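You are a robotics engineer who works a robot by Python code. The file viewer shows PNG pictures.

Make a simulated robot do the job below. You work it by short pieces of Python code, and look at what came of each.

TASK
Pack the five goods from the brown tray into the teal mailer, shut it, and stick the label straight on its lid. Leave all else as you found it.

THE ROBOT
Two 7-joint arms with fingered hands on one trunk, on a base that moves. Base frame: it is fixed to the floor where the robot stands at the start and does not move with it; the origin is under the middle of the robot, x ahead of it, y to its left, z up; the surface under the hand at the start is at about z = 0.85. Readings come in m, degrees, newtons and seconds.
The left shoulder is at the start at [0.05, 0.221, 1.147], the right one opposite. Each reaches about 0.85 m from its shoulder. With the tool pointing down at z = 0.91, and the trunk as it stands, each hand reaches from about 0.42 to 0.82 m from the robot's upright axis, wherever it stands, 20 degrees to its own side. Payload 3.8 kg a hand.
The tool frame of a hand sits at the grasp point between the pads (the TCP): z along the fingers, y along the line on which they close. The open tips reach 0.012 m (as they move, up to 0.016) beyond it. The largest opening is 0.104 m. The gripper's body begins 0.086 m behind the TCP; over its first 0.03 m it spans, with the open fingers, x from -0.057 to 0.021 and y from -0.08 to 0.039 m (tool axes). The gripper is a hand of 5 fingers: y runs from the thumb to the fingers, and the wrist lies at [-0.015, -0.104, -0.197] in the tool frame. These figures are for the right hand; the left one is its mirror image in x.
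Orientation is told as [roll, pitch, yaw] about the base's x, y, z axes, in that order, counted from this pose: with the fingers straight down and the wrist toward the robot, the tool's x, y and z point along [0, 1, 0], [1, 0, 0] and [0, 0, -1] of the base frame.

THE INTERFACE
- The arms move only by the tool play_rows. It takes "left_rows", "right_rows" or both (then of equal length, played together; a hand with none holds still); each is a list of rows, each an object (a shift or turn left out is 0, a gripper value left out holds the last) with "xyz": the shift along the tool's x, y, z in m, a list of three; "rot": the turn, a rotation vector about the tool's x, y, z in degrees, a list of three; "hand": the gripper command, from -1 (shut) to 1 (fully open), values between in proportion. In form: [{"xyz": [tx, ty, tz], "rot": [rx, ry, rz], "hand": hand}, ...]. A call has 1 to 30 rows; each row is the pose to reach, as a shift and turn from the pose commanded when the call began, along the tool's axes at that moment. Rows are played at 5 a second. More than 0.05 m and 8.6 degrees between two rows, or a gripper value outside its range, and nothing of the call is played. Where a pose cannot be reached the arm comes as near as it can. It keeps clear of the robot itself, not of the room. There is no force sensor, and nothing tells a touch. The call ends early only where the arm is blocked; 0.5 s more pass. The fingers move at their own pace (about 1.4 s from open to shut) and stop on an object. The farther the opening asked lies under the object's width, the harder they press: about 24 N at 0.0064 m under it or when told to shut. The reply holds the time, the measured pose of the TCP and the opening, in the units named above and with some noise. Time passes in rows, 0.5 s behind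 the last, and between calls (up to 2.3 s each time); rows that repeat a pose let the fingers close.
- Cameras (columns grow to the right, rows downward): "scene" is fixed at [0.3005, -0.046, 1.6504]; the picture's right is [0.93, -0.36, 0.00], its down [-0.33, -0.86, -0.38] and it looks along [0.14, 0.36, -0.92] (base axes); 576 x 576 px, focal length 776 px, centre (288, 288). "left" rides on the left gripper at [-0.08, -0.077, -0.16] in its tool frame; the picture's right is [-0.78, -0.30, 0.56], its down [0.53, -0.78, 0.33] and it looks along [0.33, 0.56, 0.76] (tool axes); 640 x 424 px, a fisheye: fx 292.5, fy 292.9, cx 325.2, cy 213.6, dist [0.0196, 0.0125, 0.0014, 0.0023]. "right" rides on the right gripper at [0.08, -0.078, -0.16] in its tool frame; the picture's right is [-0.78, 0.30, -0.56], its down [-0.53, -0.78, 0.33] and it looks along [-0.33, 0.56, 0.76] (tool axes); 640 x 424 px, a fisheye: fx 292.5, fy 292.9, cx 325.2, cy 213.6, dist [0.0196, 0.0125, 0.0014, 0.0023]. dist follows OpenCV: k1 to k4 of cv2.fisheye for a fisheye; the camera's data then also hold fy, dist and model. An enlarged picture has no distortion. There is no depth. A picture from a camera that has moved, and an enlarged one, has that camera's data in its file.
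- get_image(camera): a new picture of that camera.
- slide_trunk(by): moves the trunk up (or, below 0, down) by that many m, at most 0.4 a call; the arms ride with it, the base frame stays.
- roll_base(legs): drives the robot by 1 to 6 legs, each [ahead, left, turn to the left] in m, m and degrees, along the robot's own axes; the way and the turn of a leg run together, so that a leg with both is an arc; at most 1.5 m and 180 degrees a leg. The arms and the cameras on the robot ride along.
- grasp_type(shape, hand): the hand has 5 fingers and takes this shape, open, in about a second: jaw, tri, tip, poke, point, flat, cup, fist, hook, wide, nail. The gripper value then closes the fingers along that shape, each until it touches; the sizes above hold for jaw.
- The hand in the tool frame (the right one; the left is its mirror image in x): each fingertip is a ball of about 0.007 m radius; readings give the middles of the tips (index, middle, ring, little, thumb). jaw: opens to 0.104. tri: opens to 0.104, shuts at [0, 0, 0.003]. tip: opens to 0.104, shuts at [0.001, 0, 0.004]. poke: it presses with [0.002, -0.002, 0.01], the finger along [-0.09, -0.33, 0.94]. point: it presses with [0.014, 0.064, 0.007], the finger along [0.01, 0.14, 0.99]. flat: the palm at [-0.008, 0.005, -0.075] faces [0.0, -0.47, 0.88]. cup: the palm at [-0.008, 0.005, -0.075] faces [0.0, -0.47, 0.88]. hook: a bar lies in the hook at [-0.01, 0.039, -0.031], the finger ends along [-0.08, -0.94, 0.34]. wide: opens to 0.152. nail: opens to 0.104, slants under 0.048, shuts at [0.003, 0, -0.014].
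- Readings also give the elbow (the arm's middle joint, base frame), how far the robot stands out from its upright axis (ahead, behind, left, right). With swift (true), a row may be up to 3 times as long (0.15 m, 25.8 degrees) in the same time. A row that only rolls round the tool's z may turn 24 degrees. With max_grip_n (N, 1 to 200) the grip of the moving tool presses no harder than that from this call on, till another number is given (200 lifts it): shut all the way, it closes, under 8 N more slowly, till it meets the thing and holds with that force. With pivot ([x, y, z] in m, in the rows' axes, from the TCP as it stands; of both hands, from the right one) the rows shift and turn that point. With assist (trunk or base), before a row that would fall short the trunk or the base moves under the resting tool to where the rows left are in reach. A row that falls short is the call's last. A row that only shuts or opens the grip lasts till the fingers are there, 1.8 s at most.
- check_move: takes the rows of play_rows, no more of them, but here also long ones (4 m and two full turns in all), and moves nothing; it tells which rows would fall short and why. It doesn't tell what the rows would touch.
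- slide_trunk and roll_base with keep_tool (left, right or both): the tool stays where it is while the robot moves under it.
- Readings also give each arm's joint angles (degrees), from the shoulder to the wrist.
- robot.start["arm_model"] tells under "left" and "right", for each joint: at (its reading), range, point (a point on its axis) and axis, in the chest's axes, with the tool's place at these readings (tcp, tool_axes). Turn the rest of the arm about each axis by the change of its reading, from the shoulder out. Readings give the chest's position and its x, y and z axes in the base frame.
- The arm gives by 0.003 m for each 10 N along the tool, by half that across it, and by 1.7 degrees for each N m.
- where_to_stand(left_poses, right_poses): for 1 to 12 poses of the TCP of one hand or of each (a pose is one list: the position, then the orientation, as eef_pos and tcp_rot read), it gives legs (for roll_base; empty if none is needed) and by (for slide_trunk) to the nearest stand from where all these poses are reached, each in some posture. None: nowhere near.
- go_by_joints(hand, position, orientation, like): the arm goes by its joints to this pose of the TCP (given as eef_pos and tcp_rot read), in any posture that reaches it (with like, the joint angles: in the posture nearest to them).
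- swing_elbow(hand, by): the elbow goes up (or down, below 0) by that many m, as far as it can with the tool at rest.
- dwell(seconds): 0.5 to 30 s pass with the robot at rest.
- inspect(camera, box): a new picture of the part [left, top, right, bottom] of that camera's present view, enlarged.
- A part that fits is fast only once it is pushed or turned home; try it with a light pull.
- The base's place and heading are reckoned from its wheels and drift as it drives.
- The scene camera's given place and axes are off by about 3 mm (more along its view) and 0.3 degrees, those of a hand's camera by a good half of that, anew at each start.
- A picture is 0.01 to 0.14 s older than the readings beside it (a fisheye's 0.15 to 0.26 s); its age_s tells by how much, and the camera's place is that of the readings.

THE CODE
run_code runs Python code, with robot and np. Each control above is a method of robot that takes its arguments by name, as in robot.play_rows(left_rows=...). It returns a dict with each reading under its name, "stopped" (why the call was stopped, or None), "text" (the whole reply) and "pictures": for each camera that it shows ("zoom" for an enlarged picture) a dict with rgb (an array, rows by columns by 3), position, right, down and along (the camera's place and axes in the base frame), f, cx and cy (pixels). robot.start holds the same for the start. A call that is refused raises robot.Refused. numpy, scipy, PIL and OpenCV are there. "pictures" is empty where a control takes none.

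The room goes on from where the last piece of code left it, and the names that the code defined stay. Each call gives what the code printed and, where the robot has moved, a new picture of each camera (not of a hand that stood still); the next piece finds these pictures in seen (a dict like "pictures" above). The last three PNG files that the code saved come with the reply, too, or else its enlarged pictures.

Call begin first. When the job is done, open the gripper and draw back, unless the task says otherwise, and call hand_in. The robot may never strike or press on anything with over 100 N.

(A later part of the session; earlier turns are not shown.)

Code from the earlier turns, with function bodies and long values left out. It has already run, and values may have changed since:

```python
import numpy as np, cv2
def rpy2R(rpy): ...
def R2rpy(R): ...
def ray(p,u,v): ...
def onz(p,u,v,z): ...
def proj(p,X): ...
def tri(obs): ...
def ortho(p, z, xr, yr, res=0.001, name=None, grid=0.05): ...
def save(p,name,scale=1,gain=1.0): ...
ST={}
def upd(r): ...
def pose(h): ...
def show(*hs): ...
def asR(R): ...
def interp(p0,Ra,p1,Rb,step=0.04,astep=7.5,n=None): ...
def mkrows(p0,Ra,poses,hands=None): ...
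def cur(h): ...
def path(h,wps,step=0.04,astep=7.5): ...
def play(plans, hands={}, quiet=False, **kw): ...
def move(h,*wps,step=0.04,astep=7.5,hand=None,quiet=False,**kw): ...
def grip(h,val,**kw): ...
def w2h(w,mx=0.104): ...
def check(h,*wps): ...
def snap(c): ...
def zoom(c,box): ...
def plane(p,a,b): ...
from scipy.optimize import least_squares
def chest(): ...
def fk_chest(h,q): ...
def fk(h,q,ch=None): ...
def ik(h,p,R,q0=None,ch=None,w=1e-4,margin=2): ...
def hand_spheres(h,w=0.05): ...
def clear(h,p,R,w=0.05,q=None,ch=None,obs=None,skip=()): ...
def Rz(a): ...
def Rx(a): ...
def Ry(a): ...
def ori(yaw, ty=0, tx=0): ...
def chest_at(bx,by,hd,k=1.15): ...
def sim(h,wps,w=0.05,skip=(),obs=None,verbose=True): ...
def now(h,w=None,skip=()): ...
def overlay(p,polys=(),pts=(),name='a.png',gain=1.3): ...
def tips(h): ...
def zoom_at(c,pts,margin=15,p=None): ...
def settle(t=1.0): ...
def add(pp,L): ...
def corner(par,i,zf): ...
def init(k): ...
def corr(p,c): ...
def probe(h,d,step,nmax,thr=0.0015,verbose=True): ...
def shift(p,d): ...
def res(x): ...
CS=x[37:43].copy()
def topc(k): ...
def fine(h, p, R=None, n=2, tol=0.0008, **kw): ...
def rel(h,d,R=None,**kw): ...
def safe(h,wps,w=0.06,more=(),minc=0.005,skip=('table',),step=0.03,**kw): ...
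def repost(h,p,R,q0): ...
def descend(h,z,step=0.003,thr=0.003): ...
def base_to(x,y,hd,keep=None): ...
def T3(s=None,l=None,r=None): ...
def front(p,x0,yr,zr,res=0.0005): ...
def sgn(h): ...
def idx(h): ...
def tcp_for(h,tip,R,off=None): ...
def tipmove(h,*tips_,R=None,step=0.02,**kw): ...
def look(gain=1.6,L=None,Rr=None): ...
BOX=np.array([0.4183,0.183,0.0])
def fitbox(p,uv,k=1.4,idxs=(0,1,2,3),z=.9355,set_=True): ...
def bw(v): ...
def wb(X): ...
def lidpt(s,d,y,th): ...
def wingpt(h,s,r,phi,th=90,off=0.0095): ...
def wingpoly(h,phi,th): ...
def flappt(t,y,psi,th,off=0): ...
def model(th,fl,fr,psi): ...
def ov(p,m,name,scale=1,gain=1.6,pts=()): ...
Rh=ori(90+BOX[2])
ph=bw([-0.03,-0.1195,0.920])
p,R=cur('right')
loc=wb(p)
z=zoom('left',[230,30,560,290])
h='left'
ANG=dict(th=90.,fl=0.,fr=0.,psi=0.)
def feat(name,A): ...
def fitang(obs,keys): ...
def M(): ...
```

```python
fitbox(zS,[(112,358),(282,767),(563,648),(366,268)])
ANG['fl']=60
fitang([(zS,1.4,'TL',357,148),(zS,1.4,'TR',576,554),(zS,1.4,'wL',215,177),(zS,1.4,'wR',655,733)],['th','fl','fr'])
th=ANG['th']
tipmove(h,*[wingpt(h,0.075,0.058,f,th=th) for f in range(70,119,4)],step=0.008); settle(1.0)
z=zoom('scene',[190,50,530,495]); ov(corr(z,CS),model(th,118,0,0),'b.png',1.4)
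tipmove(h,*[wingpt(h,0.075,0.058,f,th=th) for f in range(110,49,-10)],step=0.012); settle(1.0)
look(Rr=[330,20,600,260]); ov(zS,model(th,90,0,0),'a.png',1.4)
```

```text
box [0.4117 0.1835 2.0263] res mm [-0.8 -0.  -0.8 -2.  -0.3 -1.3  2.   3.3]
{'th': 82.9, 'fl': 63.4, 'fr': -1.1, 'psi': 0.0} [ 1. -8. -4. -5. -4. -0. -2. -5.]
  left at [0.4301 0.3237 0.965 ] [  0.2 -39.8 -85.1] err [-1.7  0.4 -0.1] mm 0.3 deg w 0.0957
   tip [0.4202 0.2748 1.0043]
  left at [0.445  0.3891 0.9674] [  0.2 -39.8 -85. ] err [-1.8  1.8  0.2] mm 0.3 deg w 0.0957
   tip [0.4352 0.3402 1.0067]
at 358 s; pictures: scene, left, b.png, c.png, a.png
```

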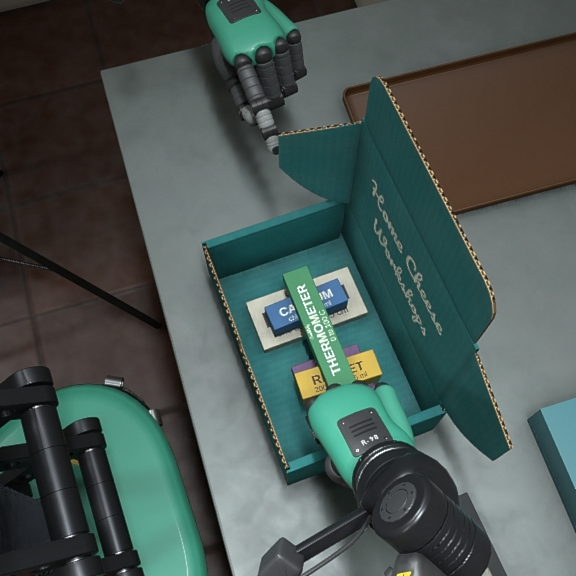

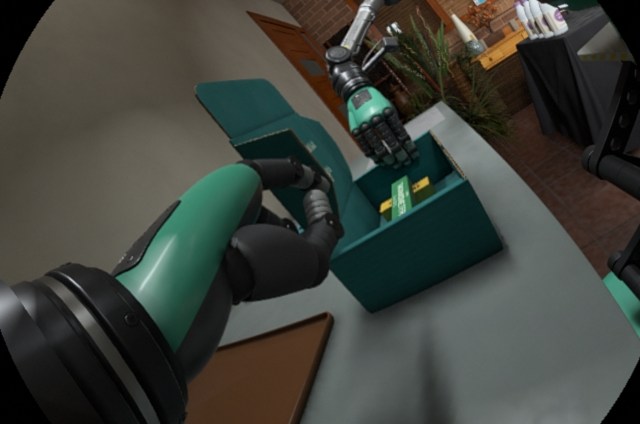

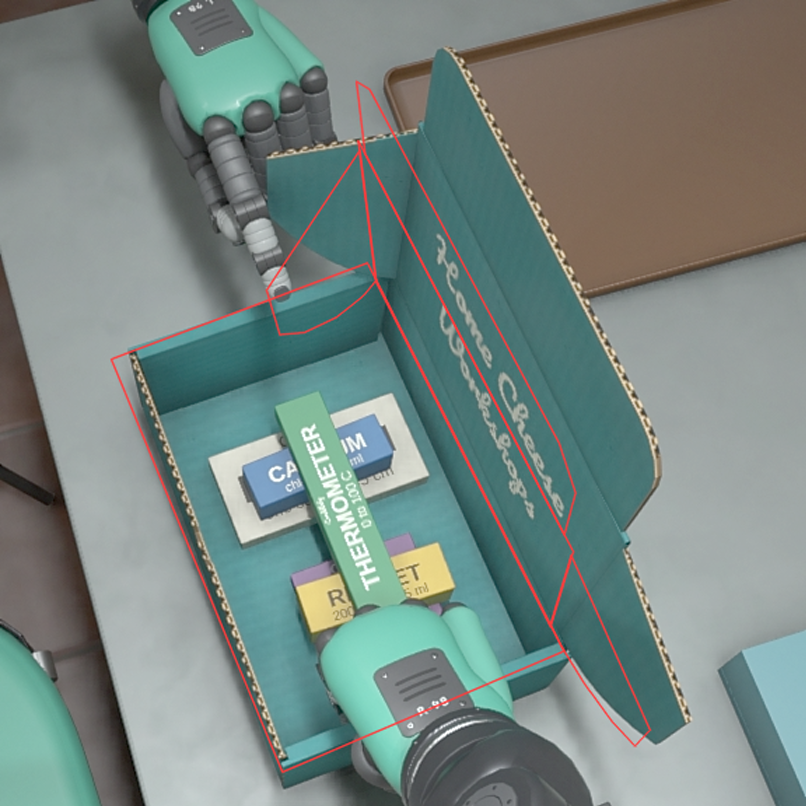

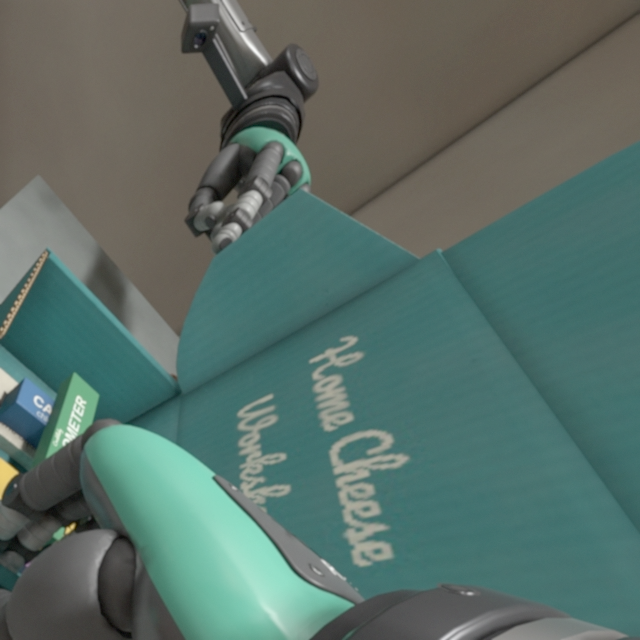

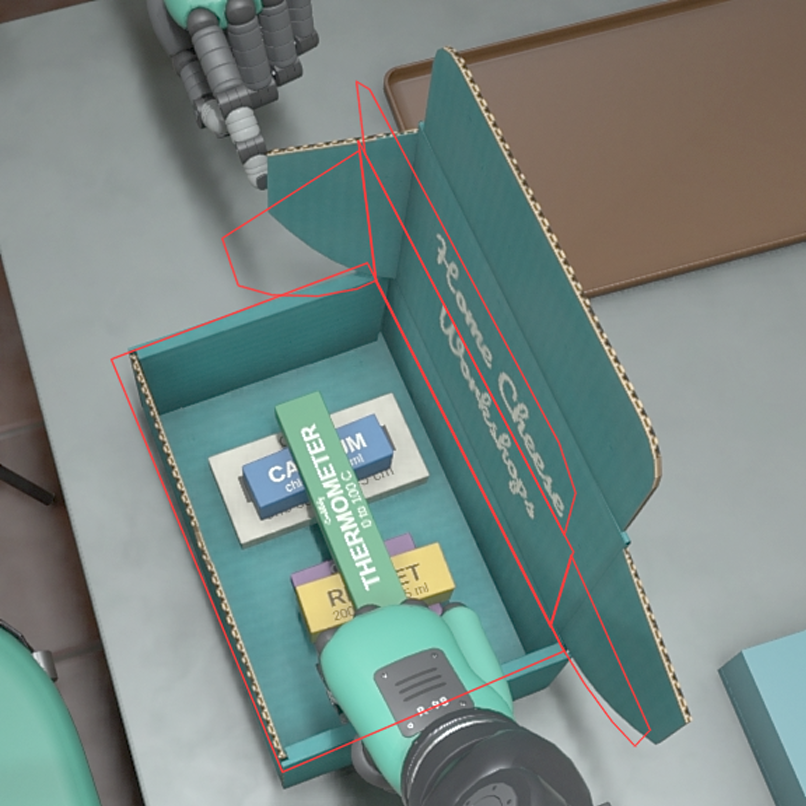

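```python
fitbox(zS,[(129,349),(280,765),(566,654),(390,265)])
fitang([(zS,1.4,'TL',420,127),(zS,1.4,'TR',628,540),(zS,1.4,'wL',267,155),(zS,1.4,'wR',690,720)],['th','fl','fr'])
tipmove(h,wingpt(h,0.08,0.06,40),wingpt(h,0.08,0.048,45),step=0.01)
tipmove(h,*[wingpt(h,0.08,0.05,f,th=89) for f in range(50,96,5)],step=0.008); settle(0.5)
z=zoom('scene',[190,50,530,495]); ov(corr(z,CS),model(89,95,0,0),'b.png',1.4)
tipmove(h,*[wingpt(h,0.08,0.05,f,th=91) for f in range(100,121,5)],step=0.008); settle(1.0)
look(Rr=[330,20,600,260]); ov(zS,model(91,120,0,0),'a.png',1.4)
```

```text
box [ 0.4177  0.1827 -0.5602] res mm [ 0.   0.9  0.1 -0.7  0.  -2.3 -0.1  2.1]
{'th': 90.7, 'fl': 65.9, 'fr': -2.4, 'psi': 0.0} [ 4. -3. -3. -2. -3. -0.  1.  3.]
  left at [0.4782 0.3816 0.9777] [  0.1 -39.7 -84.9] err [-1.6  0.5  0.2] mm 0.4 deg w 0.0957
   tip [0.4685 0.3326 1.0169]
  left at [0.4544 0.347  0.977 ] [  0.1 -40.  -84.9] err [-0.2  1.3  0.4] mm 0.2 deg w 0.0002
   tip [0.4451 0.2976 1.0165]
  left at [0.4579 0.3257 0.9768] [  0.2 -40.1 -85. ] err [-2.8  1.  -0.5] mm 0.2 deg w 0.0002
   tip [0.4476 0.2764 1.0156]
at 365 s; pictures: scene, left, b.png, c.png, a.png
```

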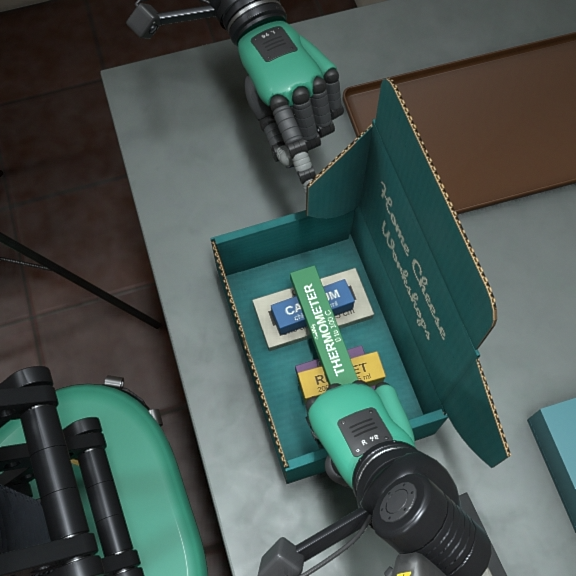

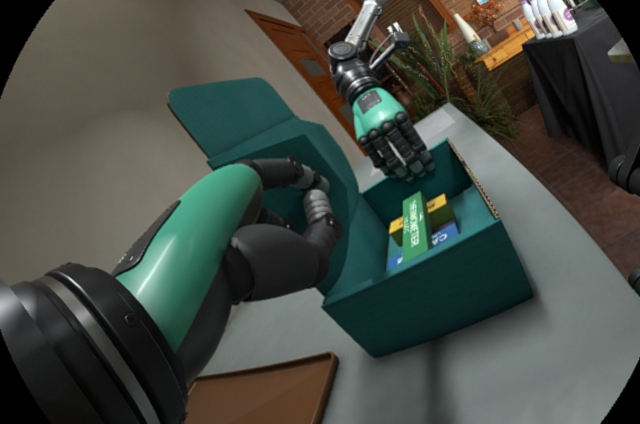

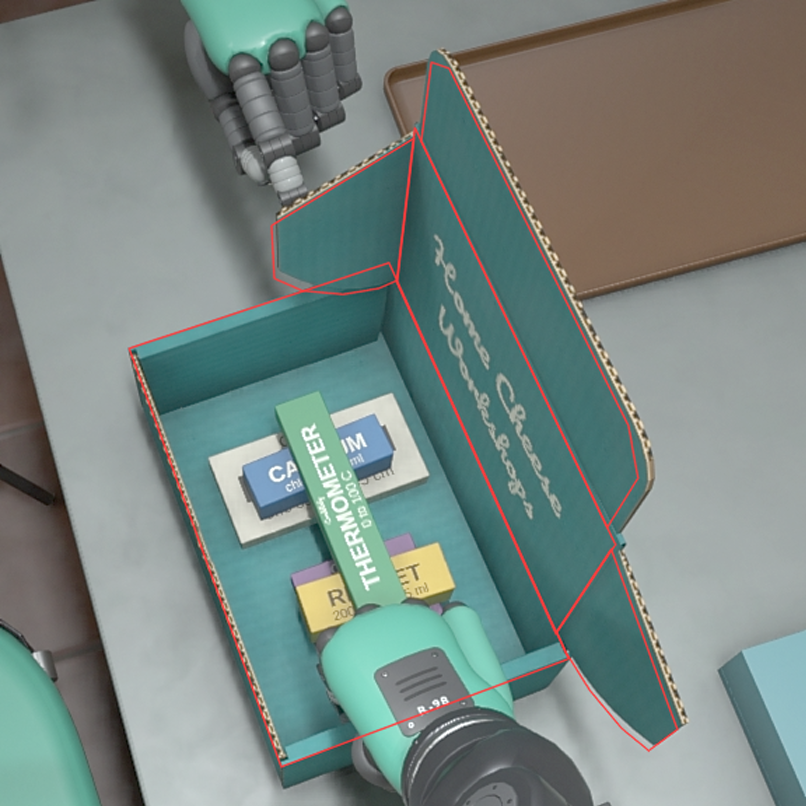

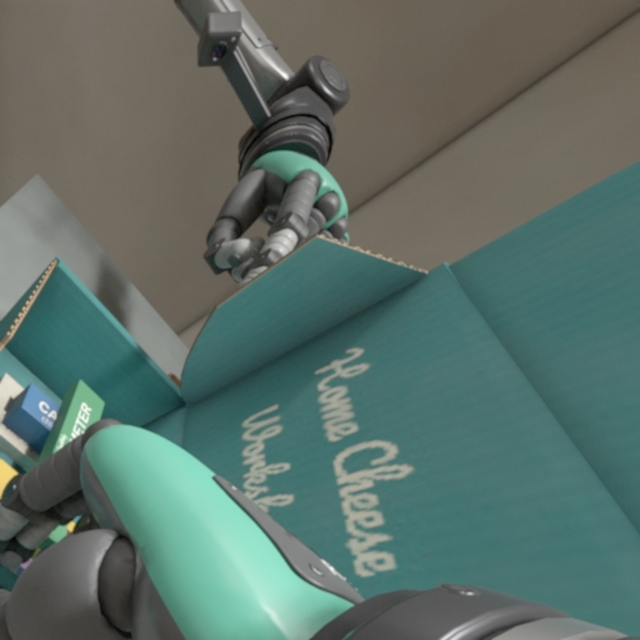

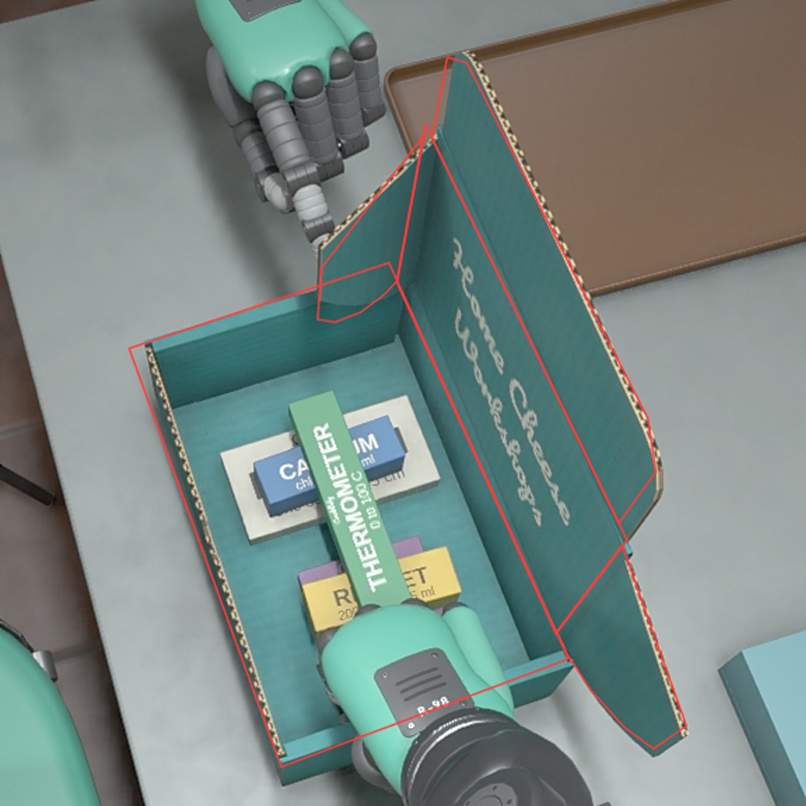

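```python
fitbox(zS,[(144,342),(277,762),(572,665),(407,264)])
fitang([(zS,1.4,'TL',440,130),(zS,1.4,'TR',629,550),(zS,1.4,'wL',319,248),(zS,1.4,'wR',685,735)],['th','fl','fr'])
tipmove(h,[0.448,0.30,1.017],[0.452,0.345,1.017],step=0.008); settle(1.5)
look()
```

```text
box [ 0.4223  0.1811 -2.7833] res mm [ 0.2  1.1  0.8 -0.9 -0.7 -0.5 -0.3  0.3]
{'th': 90.4, 'fl': 110.5, 'fr': -1.4, 'psi': 0.0} [ 3. -3. -1. -1. -3.  3.  1.  2.]
  left at [0.4615 0.3947 0.9759] [  0.2 -40.  -85. ] err [-0.5  1.5 -0.8] mm 0.2 deg w 0.0
   tip [0.4518 0.3445 1.0169]
at 369 s; pictures: scene, left, a.png
```

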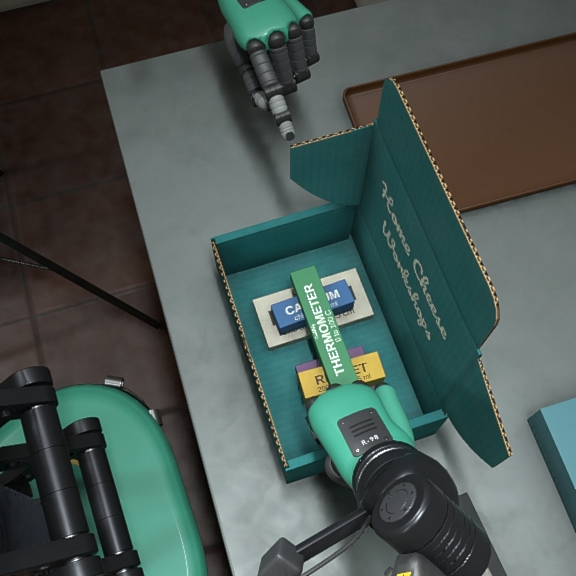

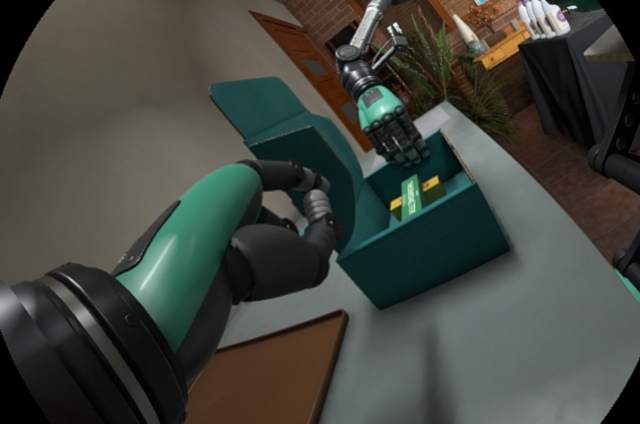

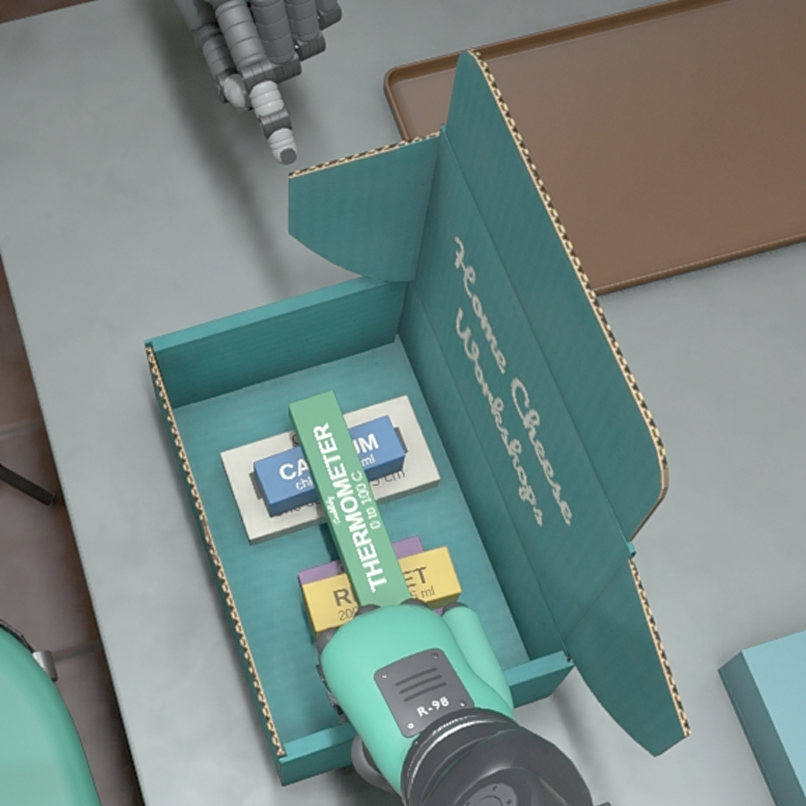

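```python
fitang([(zS,1.4,'TL',444,129),(zS,1.4,'TR',633,549),(zS,1.4,'wL',289,176),(zS,1.4,'wR',688,735)],['th','fl','fr'])
R70=ori(-70,0,-40)
tipmove(h,wingpt(h,0.085,0.05,60,th=91),R=R70,step=0.01)
tipmove(h,*[wingpt(h,0.085,0.052,f,th=91.5) for f in range(65,138,4)],step=0.008); settle(1.0)
z=zoom('scene',[190,50,530,495]); zS1=corr(z,CS); save(z,'b.png',gain=1.6,scale=1.4)
tipmove(h,*[wingpt(h,0.085,0.052,f,th=91) for f in range(130,59,-10)],step=0.012); settle(1.5)
look()
```

```text
{'th': 91.0, 'fl': 77.0, 'fr': -1.2, 'psi': 0.0} [ 3. -3. -1. -2. -4.  0.  0.  1.]
  left at [0.4657 0.3728 0.9817] [  0.2 -40.1 -70. ] err [-0.8  0.2  0.1] mm 0.2 deg w 0.0
   tip [0.4693 0.3219 1.0228]
  left at [0.4592 0.3089 0.9835] [  0.2 -40.2 -70.2] err [-1.   0.8  1.5] mm 0.3 deg w 0.0
   tip [0.4623 0.2598 1.0238]
  left at [0.4636 0.3719 0.9809] [  0.2 -40.1 -70.1] err [-1.3 -0.3 -0.8] mm 0.2 deg w 0.0961
   tip [0.467  0.3226 1.0219]
at 379 s; pictures: scene, left, b.png, a.png
```

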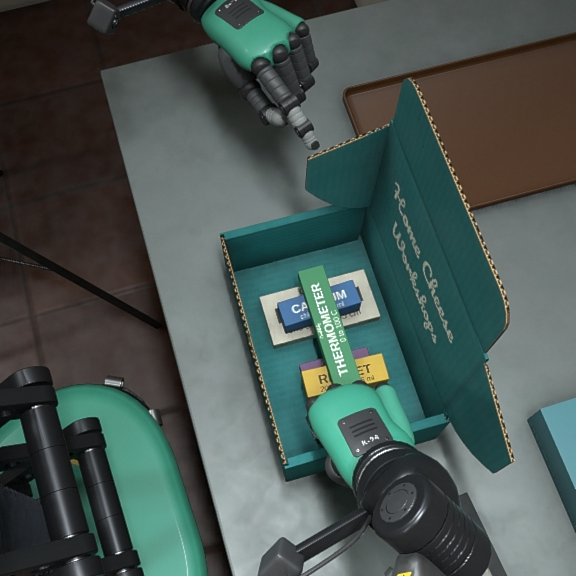

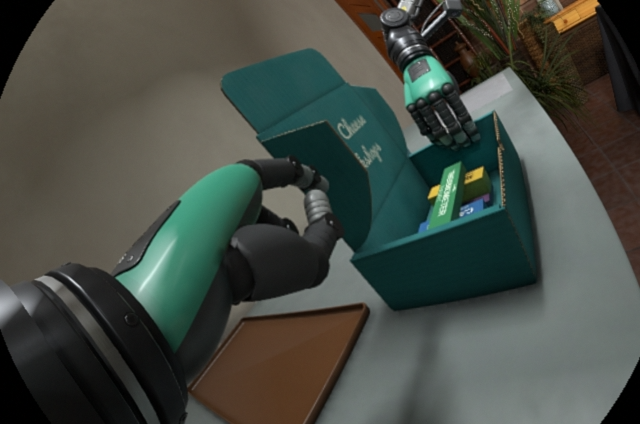

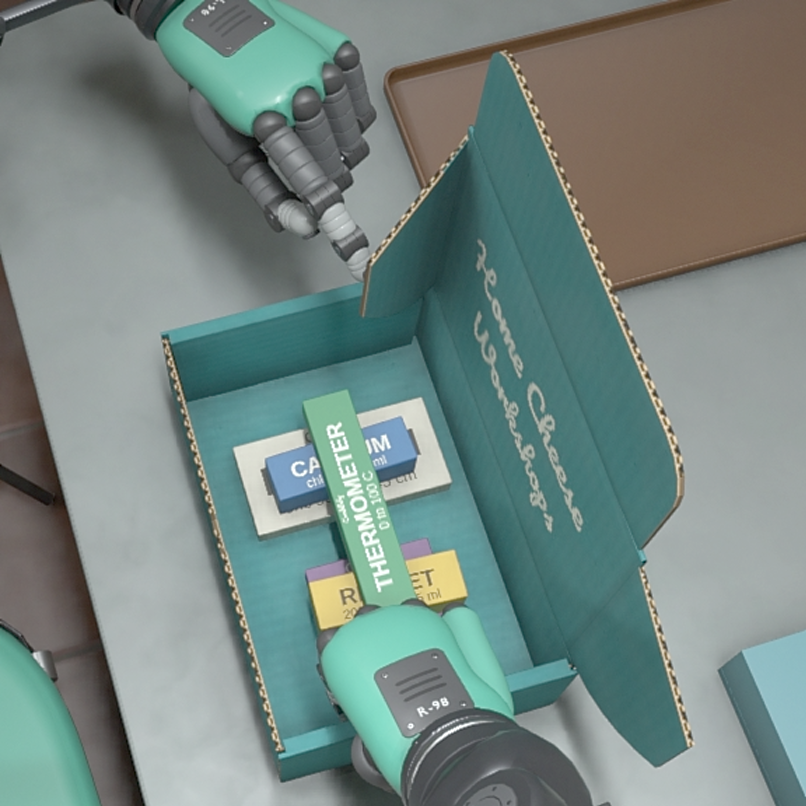

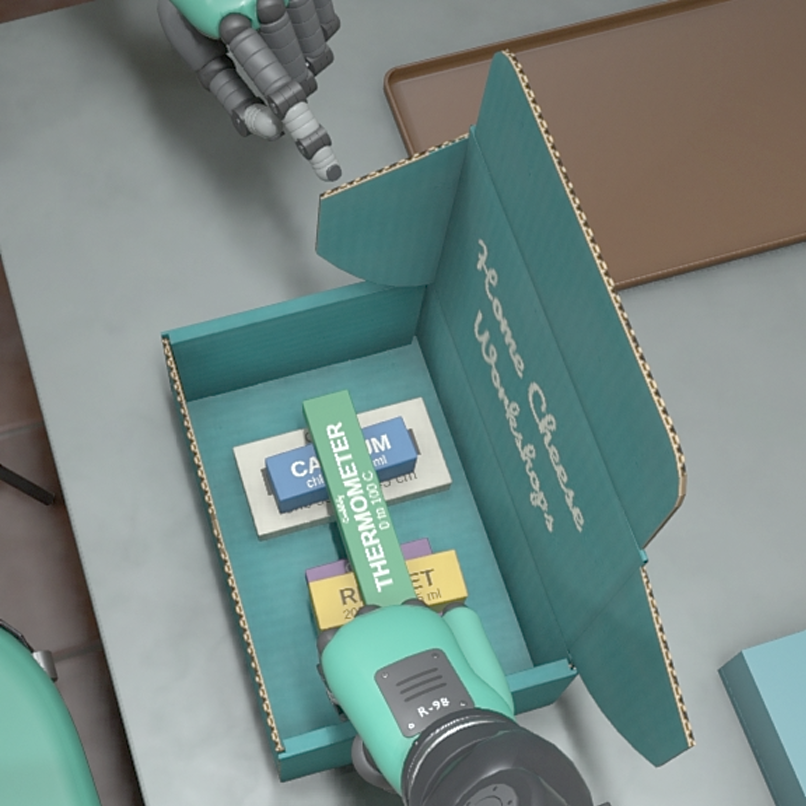

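```python
fitbox(zS,[(161,333),(276,758),(578,674),(427,264)])
fitang([(zS1,1.4,'TL',470,128),(zS1,1.4,'TR',643,560),(zS1,1.4,'wL',368,266),(zS1,1.4,'wR',690,746)],['th','fl','fr'])
fitang([(zS,1.4,'TL',472,128),(zS,1.4,'TR',645,560),(zS,1.4,'wL',320,196),(zS,1.4,'wR',692,746)],['th','fl','fr'])
ov(zS,M(),'a.png',1.4)
```

```text
box [ 0.428   0.1798 -5.1579] res mm [ 0.4  0.7  1.4 -0.7 -1.3  0.6 -0.5 -0.6]
{'th': 91.5, 'fl': 123.8, 'fr': -1.1, 'psi': 0.0} [ 3. -1. -1. -5. -2.  3.  0.  1.]
{'th': 91.9, 'fl': 88.6, 'fr': -1.1, 'psi': 0.0} [ 3. -1. -1. -5. -4.  1.  0.  1.]
at 379 s; pictures: a.png
```

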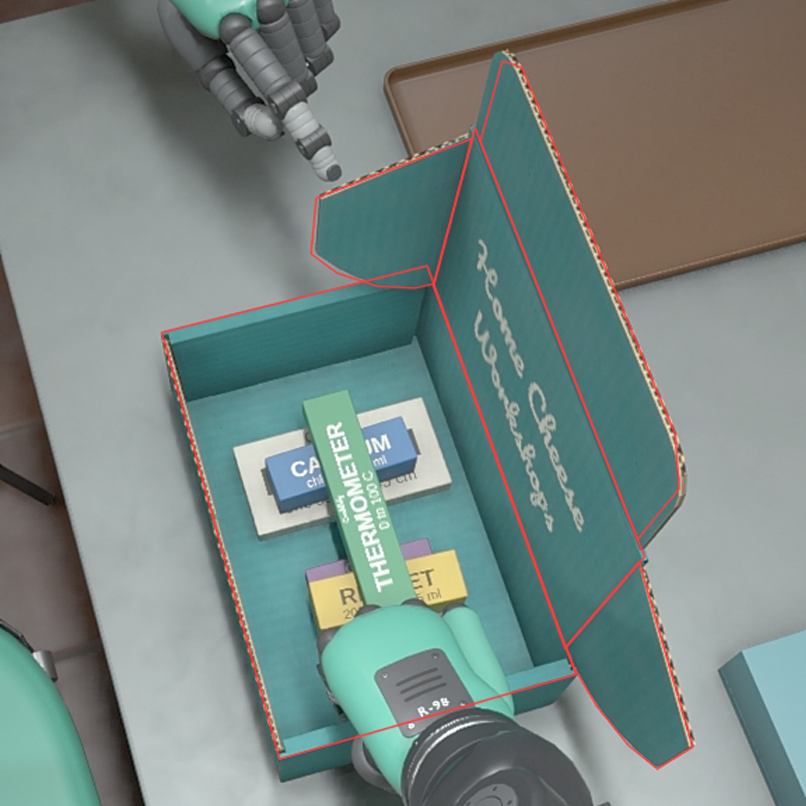

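```python
tipmove('left',[0.44,0.42,1.04],step=0.025)
rel('right',[0,0,0.003])
move('right',(cur('right')[0]+[0.0,0.002,0],ori(94)),astep=1.0,step=0.002); settle(0.5)
grip('right',w2h(0.035))
rel('right',[0,0,0.05],step=0.015)
move('right',([0.39,-0.05,1.03],ori(85)),step=0.03)
upd(robot.grasp_type(shape='point',hand='right'))
move('left',([0.37,0.42,1.04],ori(-90,12)),step=0.03)
upd(robot.grasp_type(shape='jaw',hand='left')); grip('left',w2h(0.035)); settle(0.5)
look(); show()
```

```text
left at [0.4341 0.4688 0.9992] [  0.2 -39.9 -70. ] err [-2.4 -0.6  0.2] mm 0.2 deg w 0.0961
   tip [0.4376 0.4193 1.0401]
  right at [0.3873 0.0599 0.9204] [-0.1  0.1 90.2] err [-0.5  0.4  0.2] mm 0.2 deg w 0.0026
  right at [0.3883 0.062  0.9205] [ 0.1  0.  93.9] err [0.5 0.5 0.3] mm 0.1 deg w 0.0032
  right width 0.0333 None
  right at [0.3874 0.063  0.9722] [ 0.   0.  93.8] err [-0.4  1.5  2. ] mm 0.2 deg w 0.0333
  right at [ 0.3906 -0.0502  1.0306] [-0.4 -0.2 85. ] err [ 0.6 -0.2  0.6] mm 0.4 deg w 0.0333
  left at [0.3695 0.4208 1.0392] [ 11.8  -0.1 -89.8] err [-0.5  0.8 -0.8] mm 0.3 deg w 0.0961
  left width 0.0339 None
left [0.3697, 0.4201, 1.0409] [11.8, 0.0, -90.0] w 0.0345 q [48.7, 75.9, -18.3, 120.8, 113.9, -82.6, -51.8] elb [0.0908, 0.6872, 1.0951]
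right [0.391, -0.0493, 1.03] [-0.3, 0.0, 85.1] w 0.0002 q [-24.3, 111.7, 38.5, 109.2, -39.9, 66.9, 118.7] elb [0.1011, -0.3015, 1.2346]
t 392.9 base [-0.0355, 0.1858, -0.6] trunk [-0.22, 0.236] stopped None
at 393 s; pictures: scene, right, left, a.png
```

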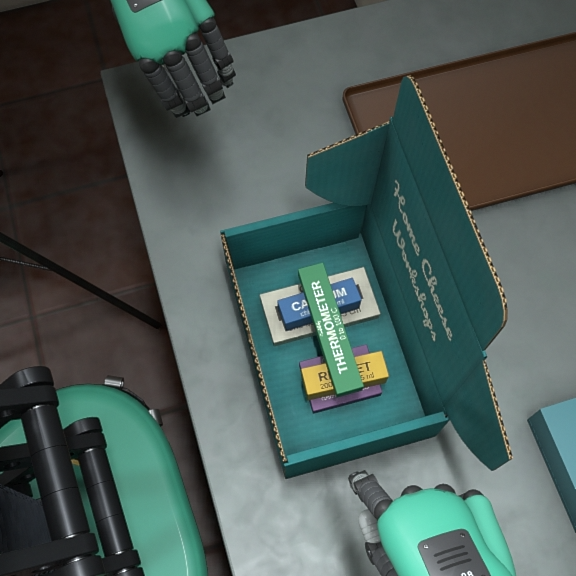

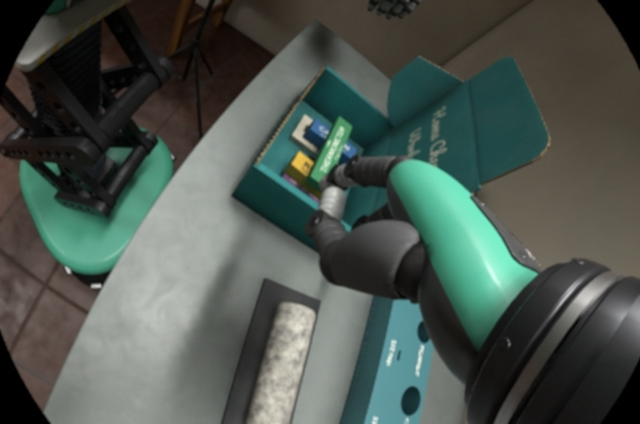

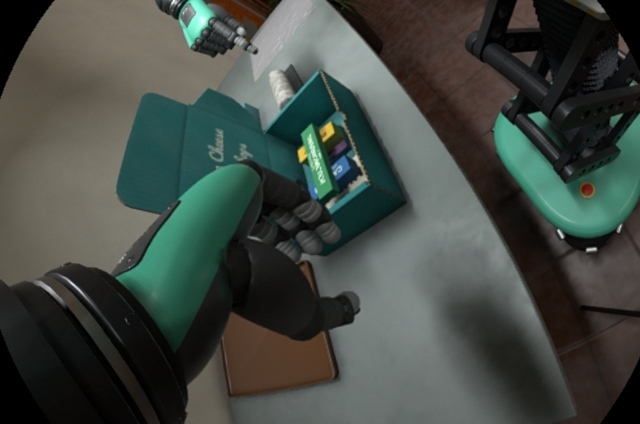

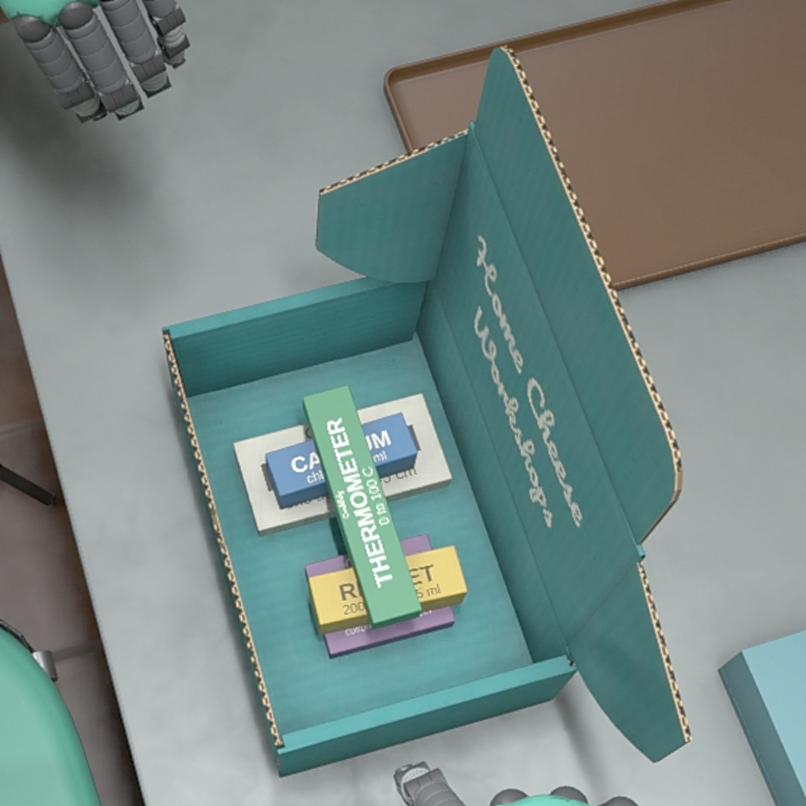

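```python
fitbox(zS,[(162,328),(276,754),(576,670),(428,260)])
fitang([(zS,1.4,'TL',472,124),(zS,1.4,'TR',642,555),(zS,1.4,'wL',320,192),(zS,1.4,'wR',689,742)],['th','fl','fr'])
Rh=ori(-90+BOX[2],12); ph=bw([-0.052,0.1195,0.915])
check('left',(ph+[0,0,0.06],Rh),(ph,Rh))
move('left',(ph+[-0.008,0,0.06],Rh),(ph+[-0.003,0,0.036],Rh),step=0.02); settle()
T=tips('left'); print([wb(t).round(4) for t in T]); show('left')
z=zoom('left',[230,150,450,370]); zL=z; ov(z,M(),'b.png',pts=T)
z=zoom('scene',[170,80,420,330]); ov(corr(z,CS),M(),'a.png',pts=T)
```

```text
box [ 0.4289  0.182  -5.3675] res mm [ 0.3  0.5  1.2  0.  -0.8  0.4 -0.7 -0.9]
{'th': 91.7, 'fl': 88.6, 'fr': -1.0, 'psi': 0.0} [ 3. -1. -0. -5. -4.  1.  0.  0.]
every row is in reach
left fingertips at the last pose, as now bent (base frame): [[0.38, 0.283, 0.909], [0.395, 0.281, 0.913], [0.411, 0.279, 0.92], [0.424, 0.275, 0.935], [0.39, 0.332, 0.911]]
  left at [0.384  0.3068 0.9495] [ 12.    0.3 -95.3] err [-1.3  0.9 -1.5] mm 0.3 deg w 0.0345
[array([-0.0619,  0.0945,  0.9446]), array([-0.0464,  0.0958,  0.9487]), array([-0.0308,  0.0951,  0.9554]), array([-0.0174,  0.0918,  0.9701]), array([-0.0562,  0.1459,  0.9472])]
left [0.3837, 0.3068, 0.9498] [12.0, 0.3, -95.3] w 0.0345 q [51.5, 55.5, -35.8, 123.0, 92.0, -78.5, -45.1] elb [0.1578, 0.6376, 1.0253]
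t 396.1 base [-0.0355, 0.1858, -0.6] trunk [-0.22, 0.236] stopped None
at 396 s; pictures: scene, left, b.png, a.png
```

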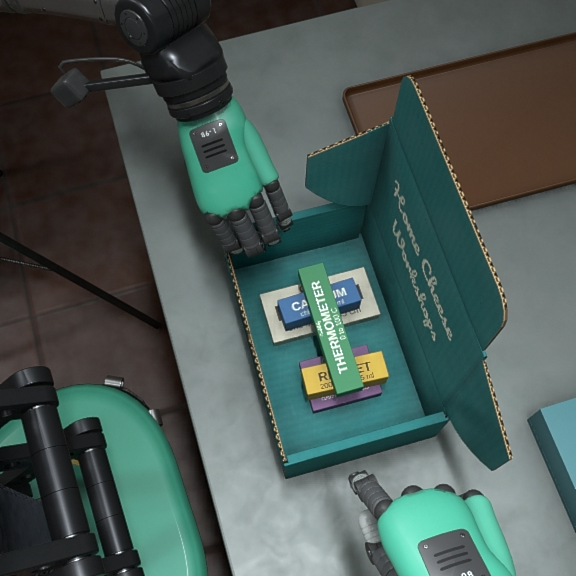

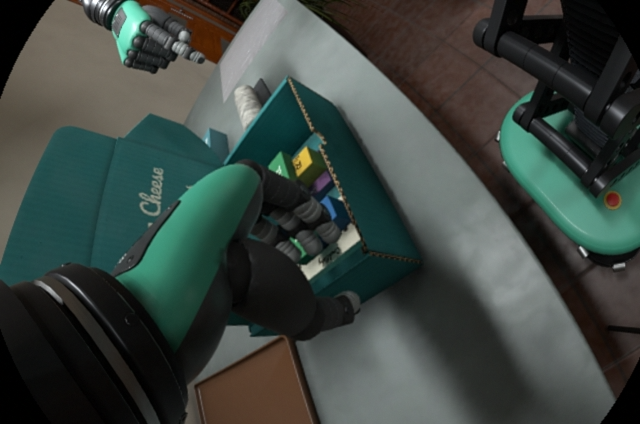

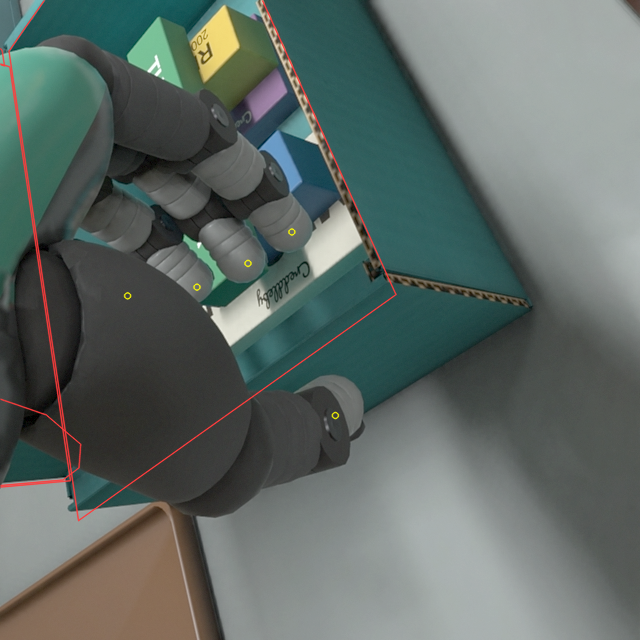

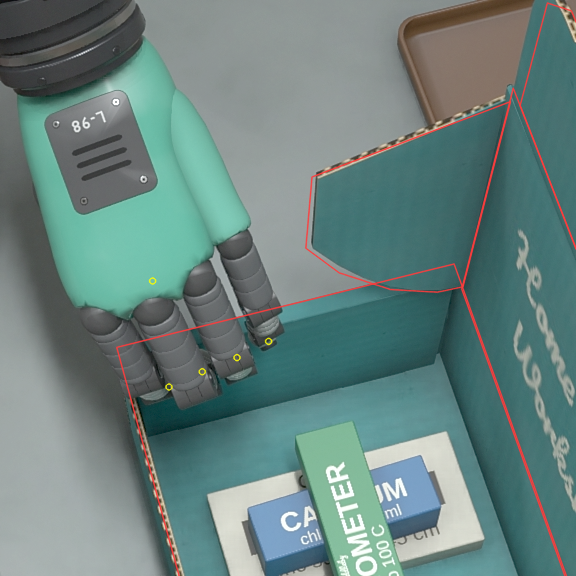

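```python
SOFF=np.array([0,-0.003,0])
def sc_(z):
    q=corr(z,CS); q['position']=q['position']+SOFF; return q
def look(gain=1.6,L=None,Rr=None):
    z=zoom('scene',[190,50,530,495]); globals()['zS']=sc_(z); save(z,'a.png',gain=gain,scale=1.4)
    if L: z=zoom('left',L); globals()['zL']=z; save(z,'b.png',gain=gain)
    if Rr: z=zoom('right',Rr); globals()['zR']=z; save(z,'c.png',gain=gain)
BOX[1]-=0.003
ph=bw([-0.042,0.1185,0.917])
move('left',(ph+[0,0,0.033],Rh),(ph+[0,0,0.015],Rh),step=0.008)
descend('left',0.917,step=0.005,thr=0.003)
grip('left',-1,max_grip_n=24); print(ST['left_fingertips'])
rel('left',[0,0,-0.0035])
h='right'; RWr=ori(85,0,-40)
print(idx(h)); 
wps=[(tcp_for(h,t,RWr),RWr) for t in ([0.45,-0.06,1.04],[0.525,-0.055,1.03],wingpt(h,0.072,0.062,-14,92))]
sim('right',wps,0,skip=['wingR']); check('right',*wps)
look()
```

```text
left at [0.3963 0.3016 0.9319] [ 12.    0.3 -95.4] err [-1.9  0.6 -0.1] mm 0.3 deg w 0.0345
  down at [0.3965 0.301  0.916 ] [np.float64(0.1), np.float64(-1.0), np.float64(-1.0)]
  left width 0.0036 None
[[-0.0053, 0.0087, 0.0046], [0.0105, 0.0081, 0.0047], [0.0268, 0.0073, 0.0009], [0.0431, 0.006, -0.0121], [-0.0004, -0.0096, 0.0031]]
  left at [0.3963 0.3009 0.9155] [ 12.2   0.2 -95.5] err [-1.9 -0.1  1.9] mm 0.3 deg w 0.0032
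[0.0138 0.0627 0.0001]
sim right min (0.096, 'lid', 18, array([ 0.527, -0.046,  0.968]), np.float64(0.0)) maxerr 0.0001 qend [-61. 136.  30.  62.  29.  80.  62.] elb [ 0.229 -0.228  1.195]
every row is in reach
right fingertips at the last pose, as now bent (base frame): [[0.518, 0.004, 1.009], [0.533, -0.088, 1.007], [0.549, -0.094, 1.011], [0.56, -0.099, 1.013], [0.51, -0.037, 1.009]]
at 402 s; pictures: scene, left, a.png
```

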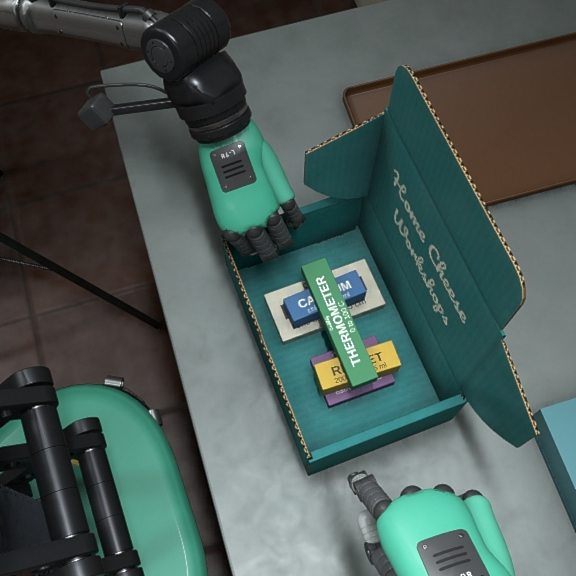

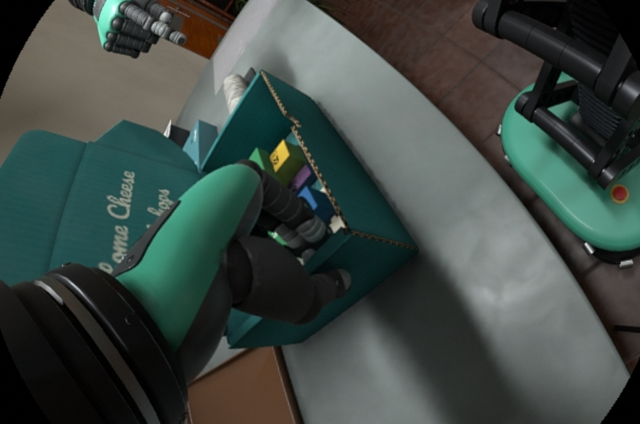

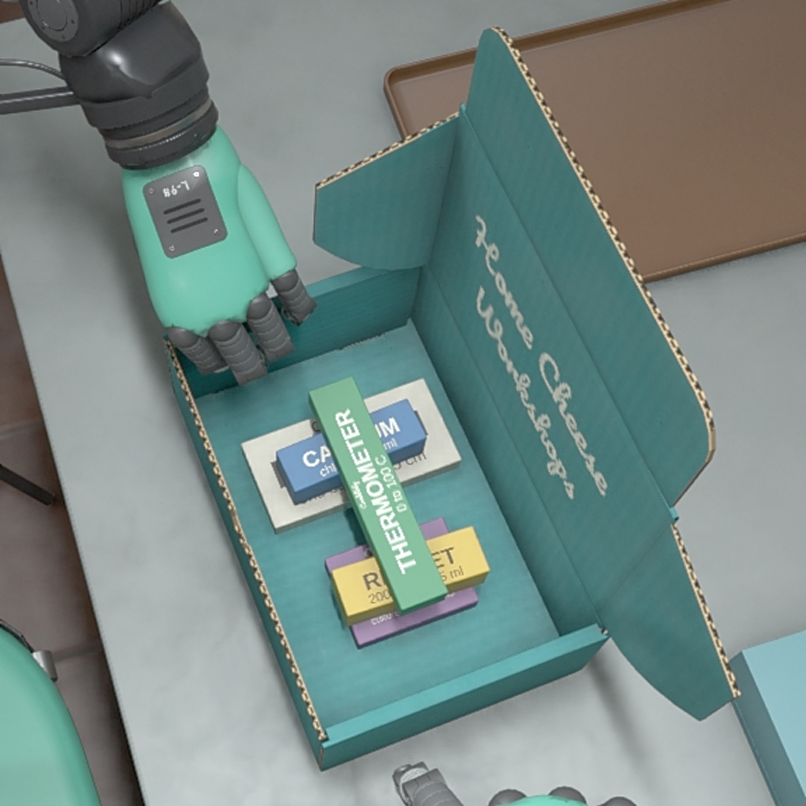

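```python
z=zoom('right',[200,40,460,290]); zR=z; save(z,'c.png',gain=1.6)
z=zoom('left',[180,40,440,290]); zL=z; save(z,'b.png',gain=1.6)
```

```text
at 402 s; pictures: c.png, b.png
```

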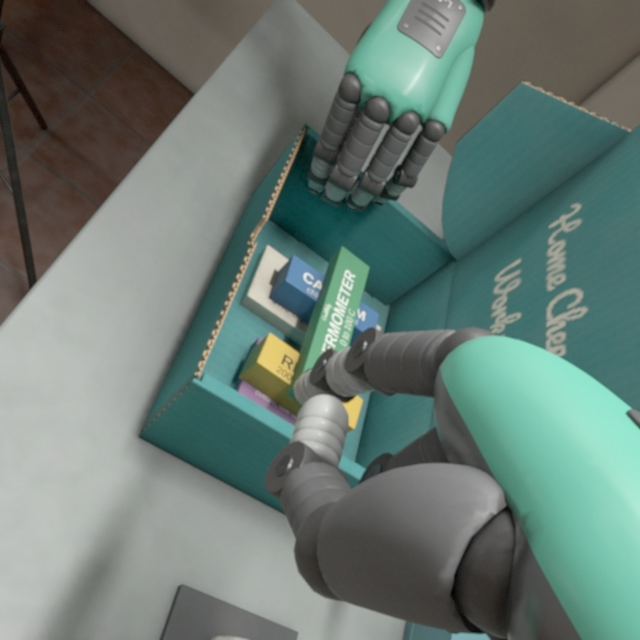

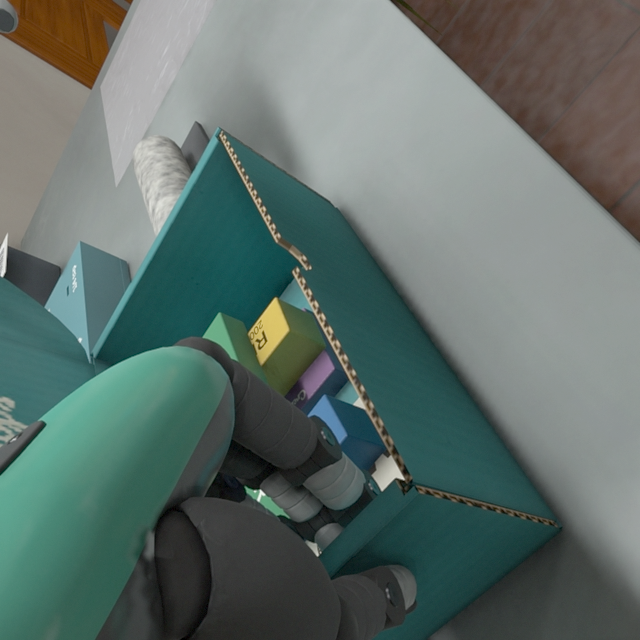

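```python
print('FR',tri([(zS,322/1.4,744/1.4),(zR,193,381),(zL,217,128)]))
print('FL',tri([(zS,164/1.4,337/1.4),(zR,304,126),(zL,417,488)]))
print('FRb',tri([(zS,324/1.4,771/1.4),(zR,139,436),(zL,337,210)]))
print('BR',tri([(zS,608/1.4,637/1.4),(zL,88,357)]))
print('wL',tri([(zS,316/1.4,186/1.4),(zR,522,83)]))
```

```text
FR (array([0.3602, 0.0578, 0.9376]), [1.9, 5.4, 3.8])
FL (array([0.3605, 0.3038, 0.936 ]), [0.6, 2.6, 6.2])
FRb (array([0.3618, 0.0579, 0.8532]), [2.1, 4.9, 2.2])
BR (array([0.5206, 0.0581, 0.9388]), [2.8, 3.3])
wL (array([0.4465, 0.2942, 1.0587]), [0.6, 0.7])
at 402 s; pictures: none, as the robot has not moved
```

```python
BOX[:]=[0.4403,0.181,0.0]
fitang([(zS,1.4,'TL',463,108),(zS,1.4,'TR',674,516),(zS,1.4,'wL',316,186),(zS,1.4,'wR',738,692)],['th','fl','fr'])
h='right'
tipmove(h,[0.45,-0.06,1.04],R=RWr,step=0.025)
tipmove(h,[0.545,-0.05,1.02],wingpt(h,0.072,0.06,-14,92),step=0.02)
tipmove(h,*[wingpt(h,0.072,0.06,f,th=t) for f,t in zip(np.linspace(-8,60,15),np.linspace(92,85,15))],step=0.008); settle(0.5)
look(); ov(zS,model(85,89,60,0),'a.png',1.4)
```

```text
{'th': 90.9, 'fl': 87.6, 'fr': -2.0, 'psi': 0.0} [ 2. -2.  1. -2. -4.  2.  3.  6.]
  right at [ 0.4597 -0.1066  0.9994] [ -0.5 -40.2  85.4] err [ 0.1  2.5 -0.4] mm 0.4 deg w 0.0002
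   tip [ 0.4498 -0.0576  1.0397]
  right at [ 0.5543 -0.032   0.9684] [ -0.1 -40.1  84.8] err [0.2 1.5 0.5] mm 0.3 deg w 0.0002
   tip [0.5449 0.0171 1.0087]
  right at [ 0.4756 -0.0148  0.9652] [  0.2 -40.4  84.3] err [1.1 1.  0.8] mm 0.7 deg w 0.096
   tip [0.4655 0.0341 1.0055]
at 409 s; pictures: scene, right, a.png
```

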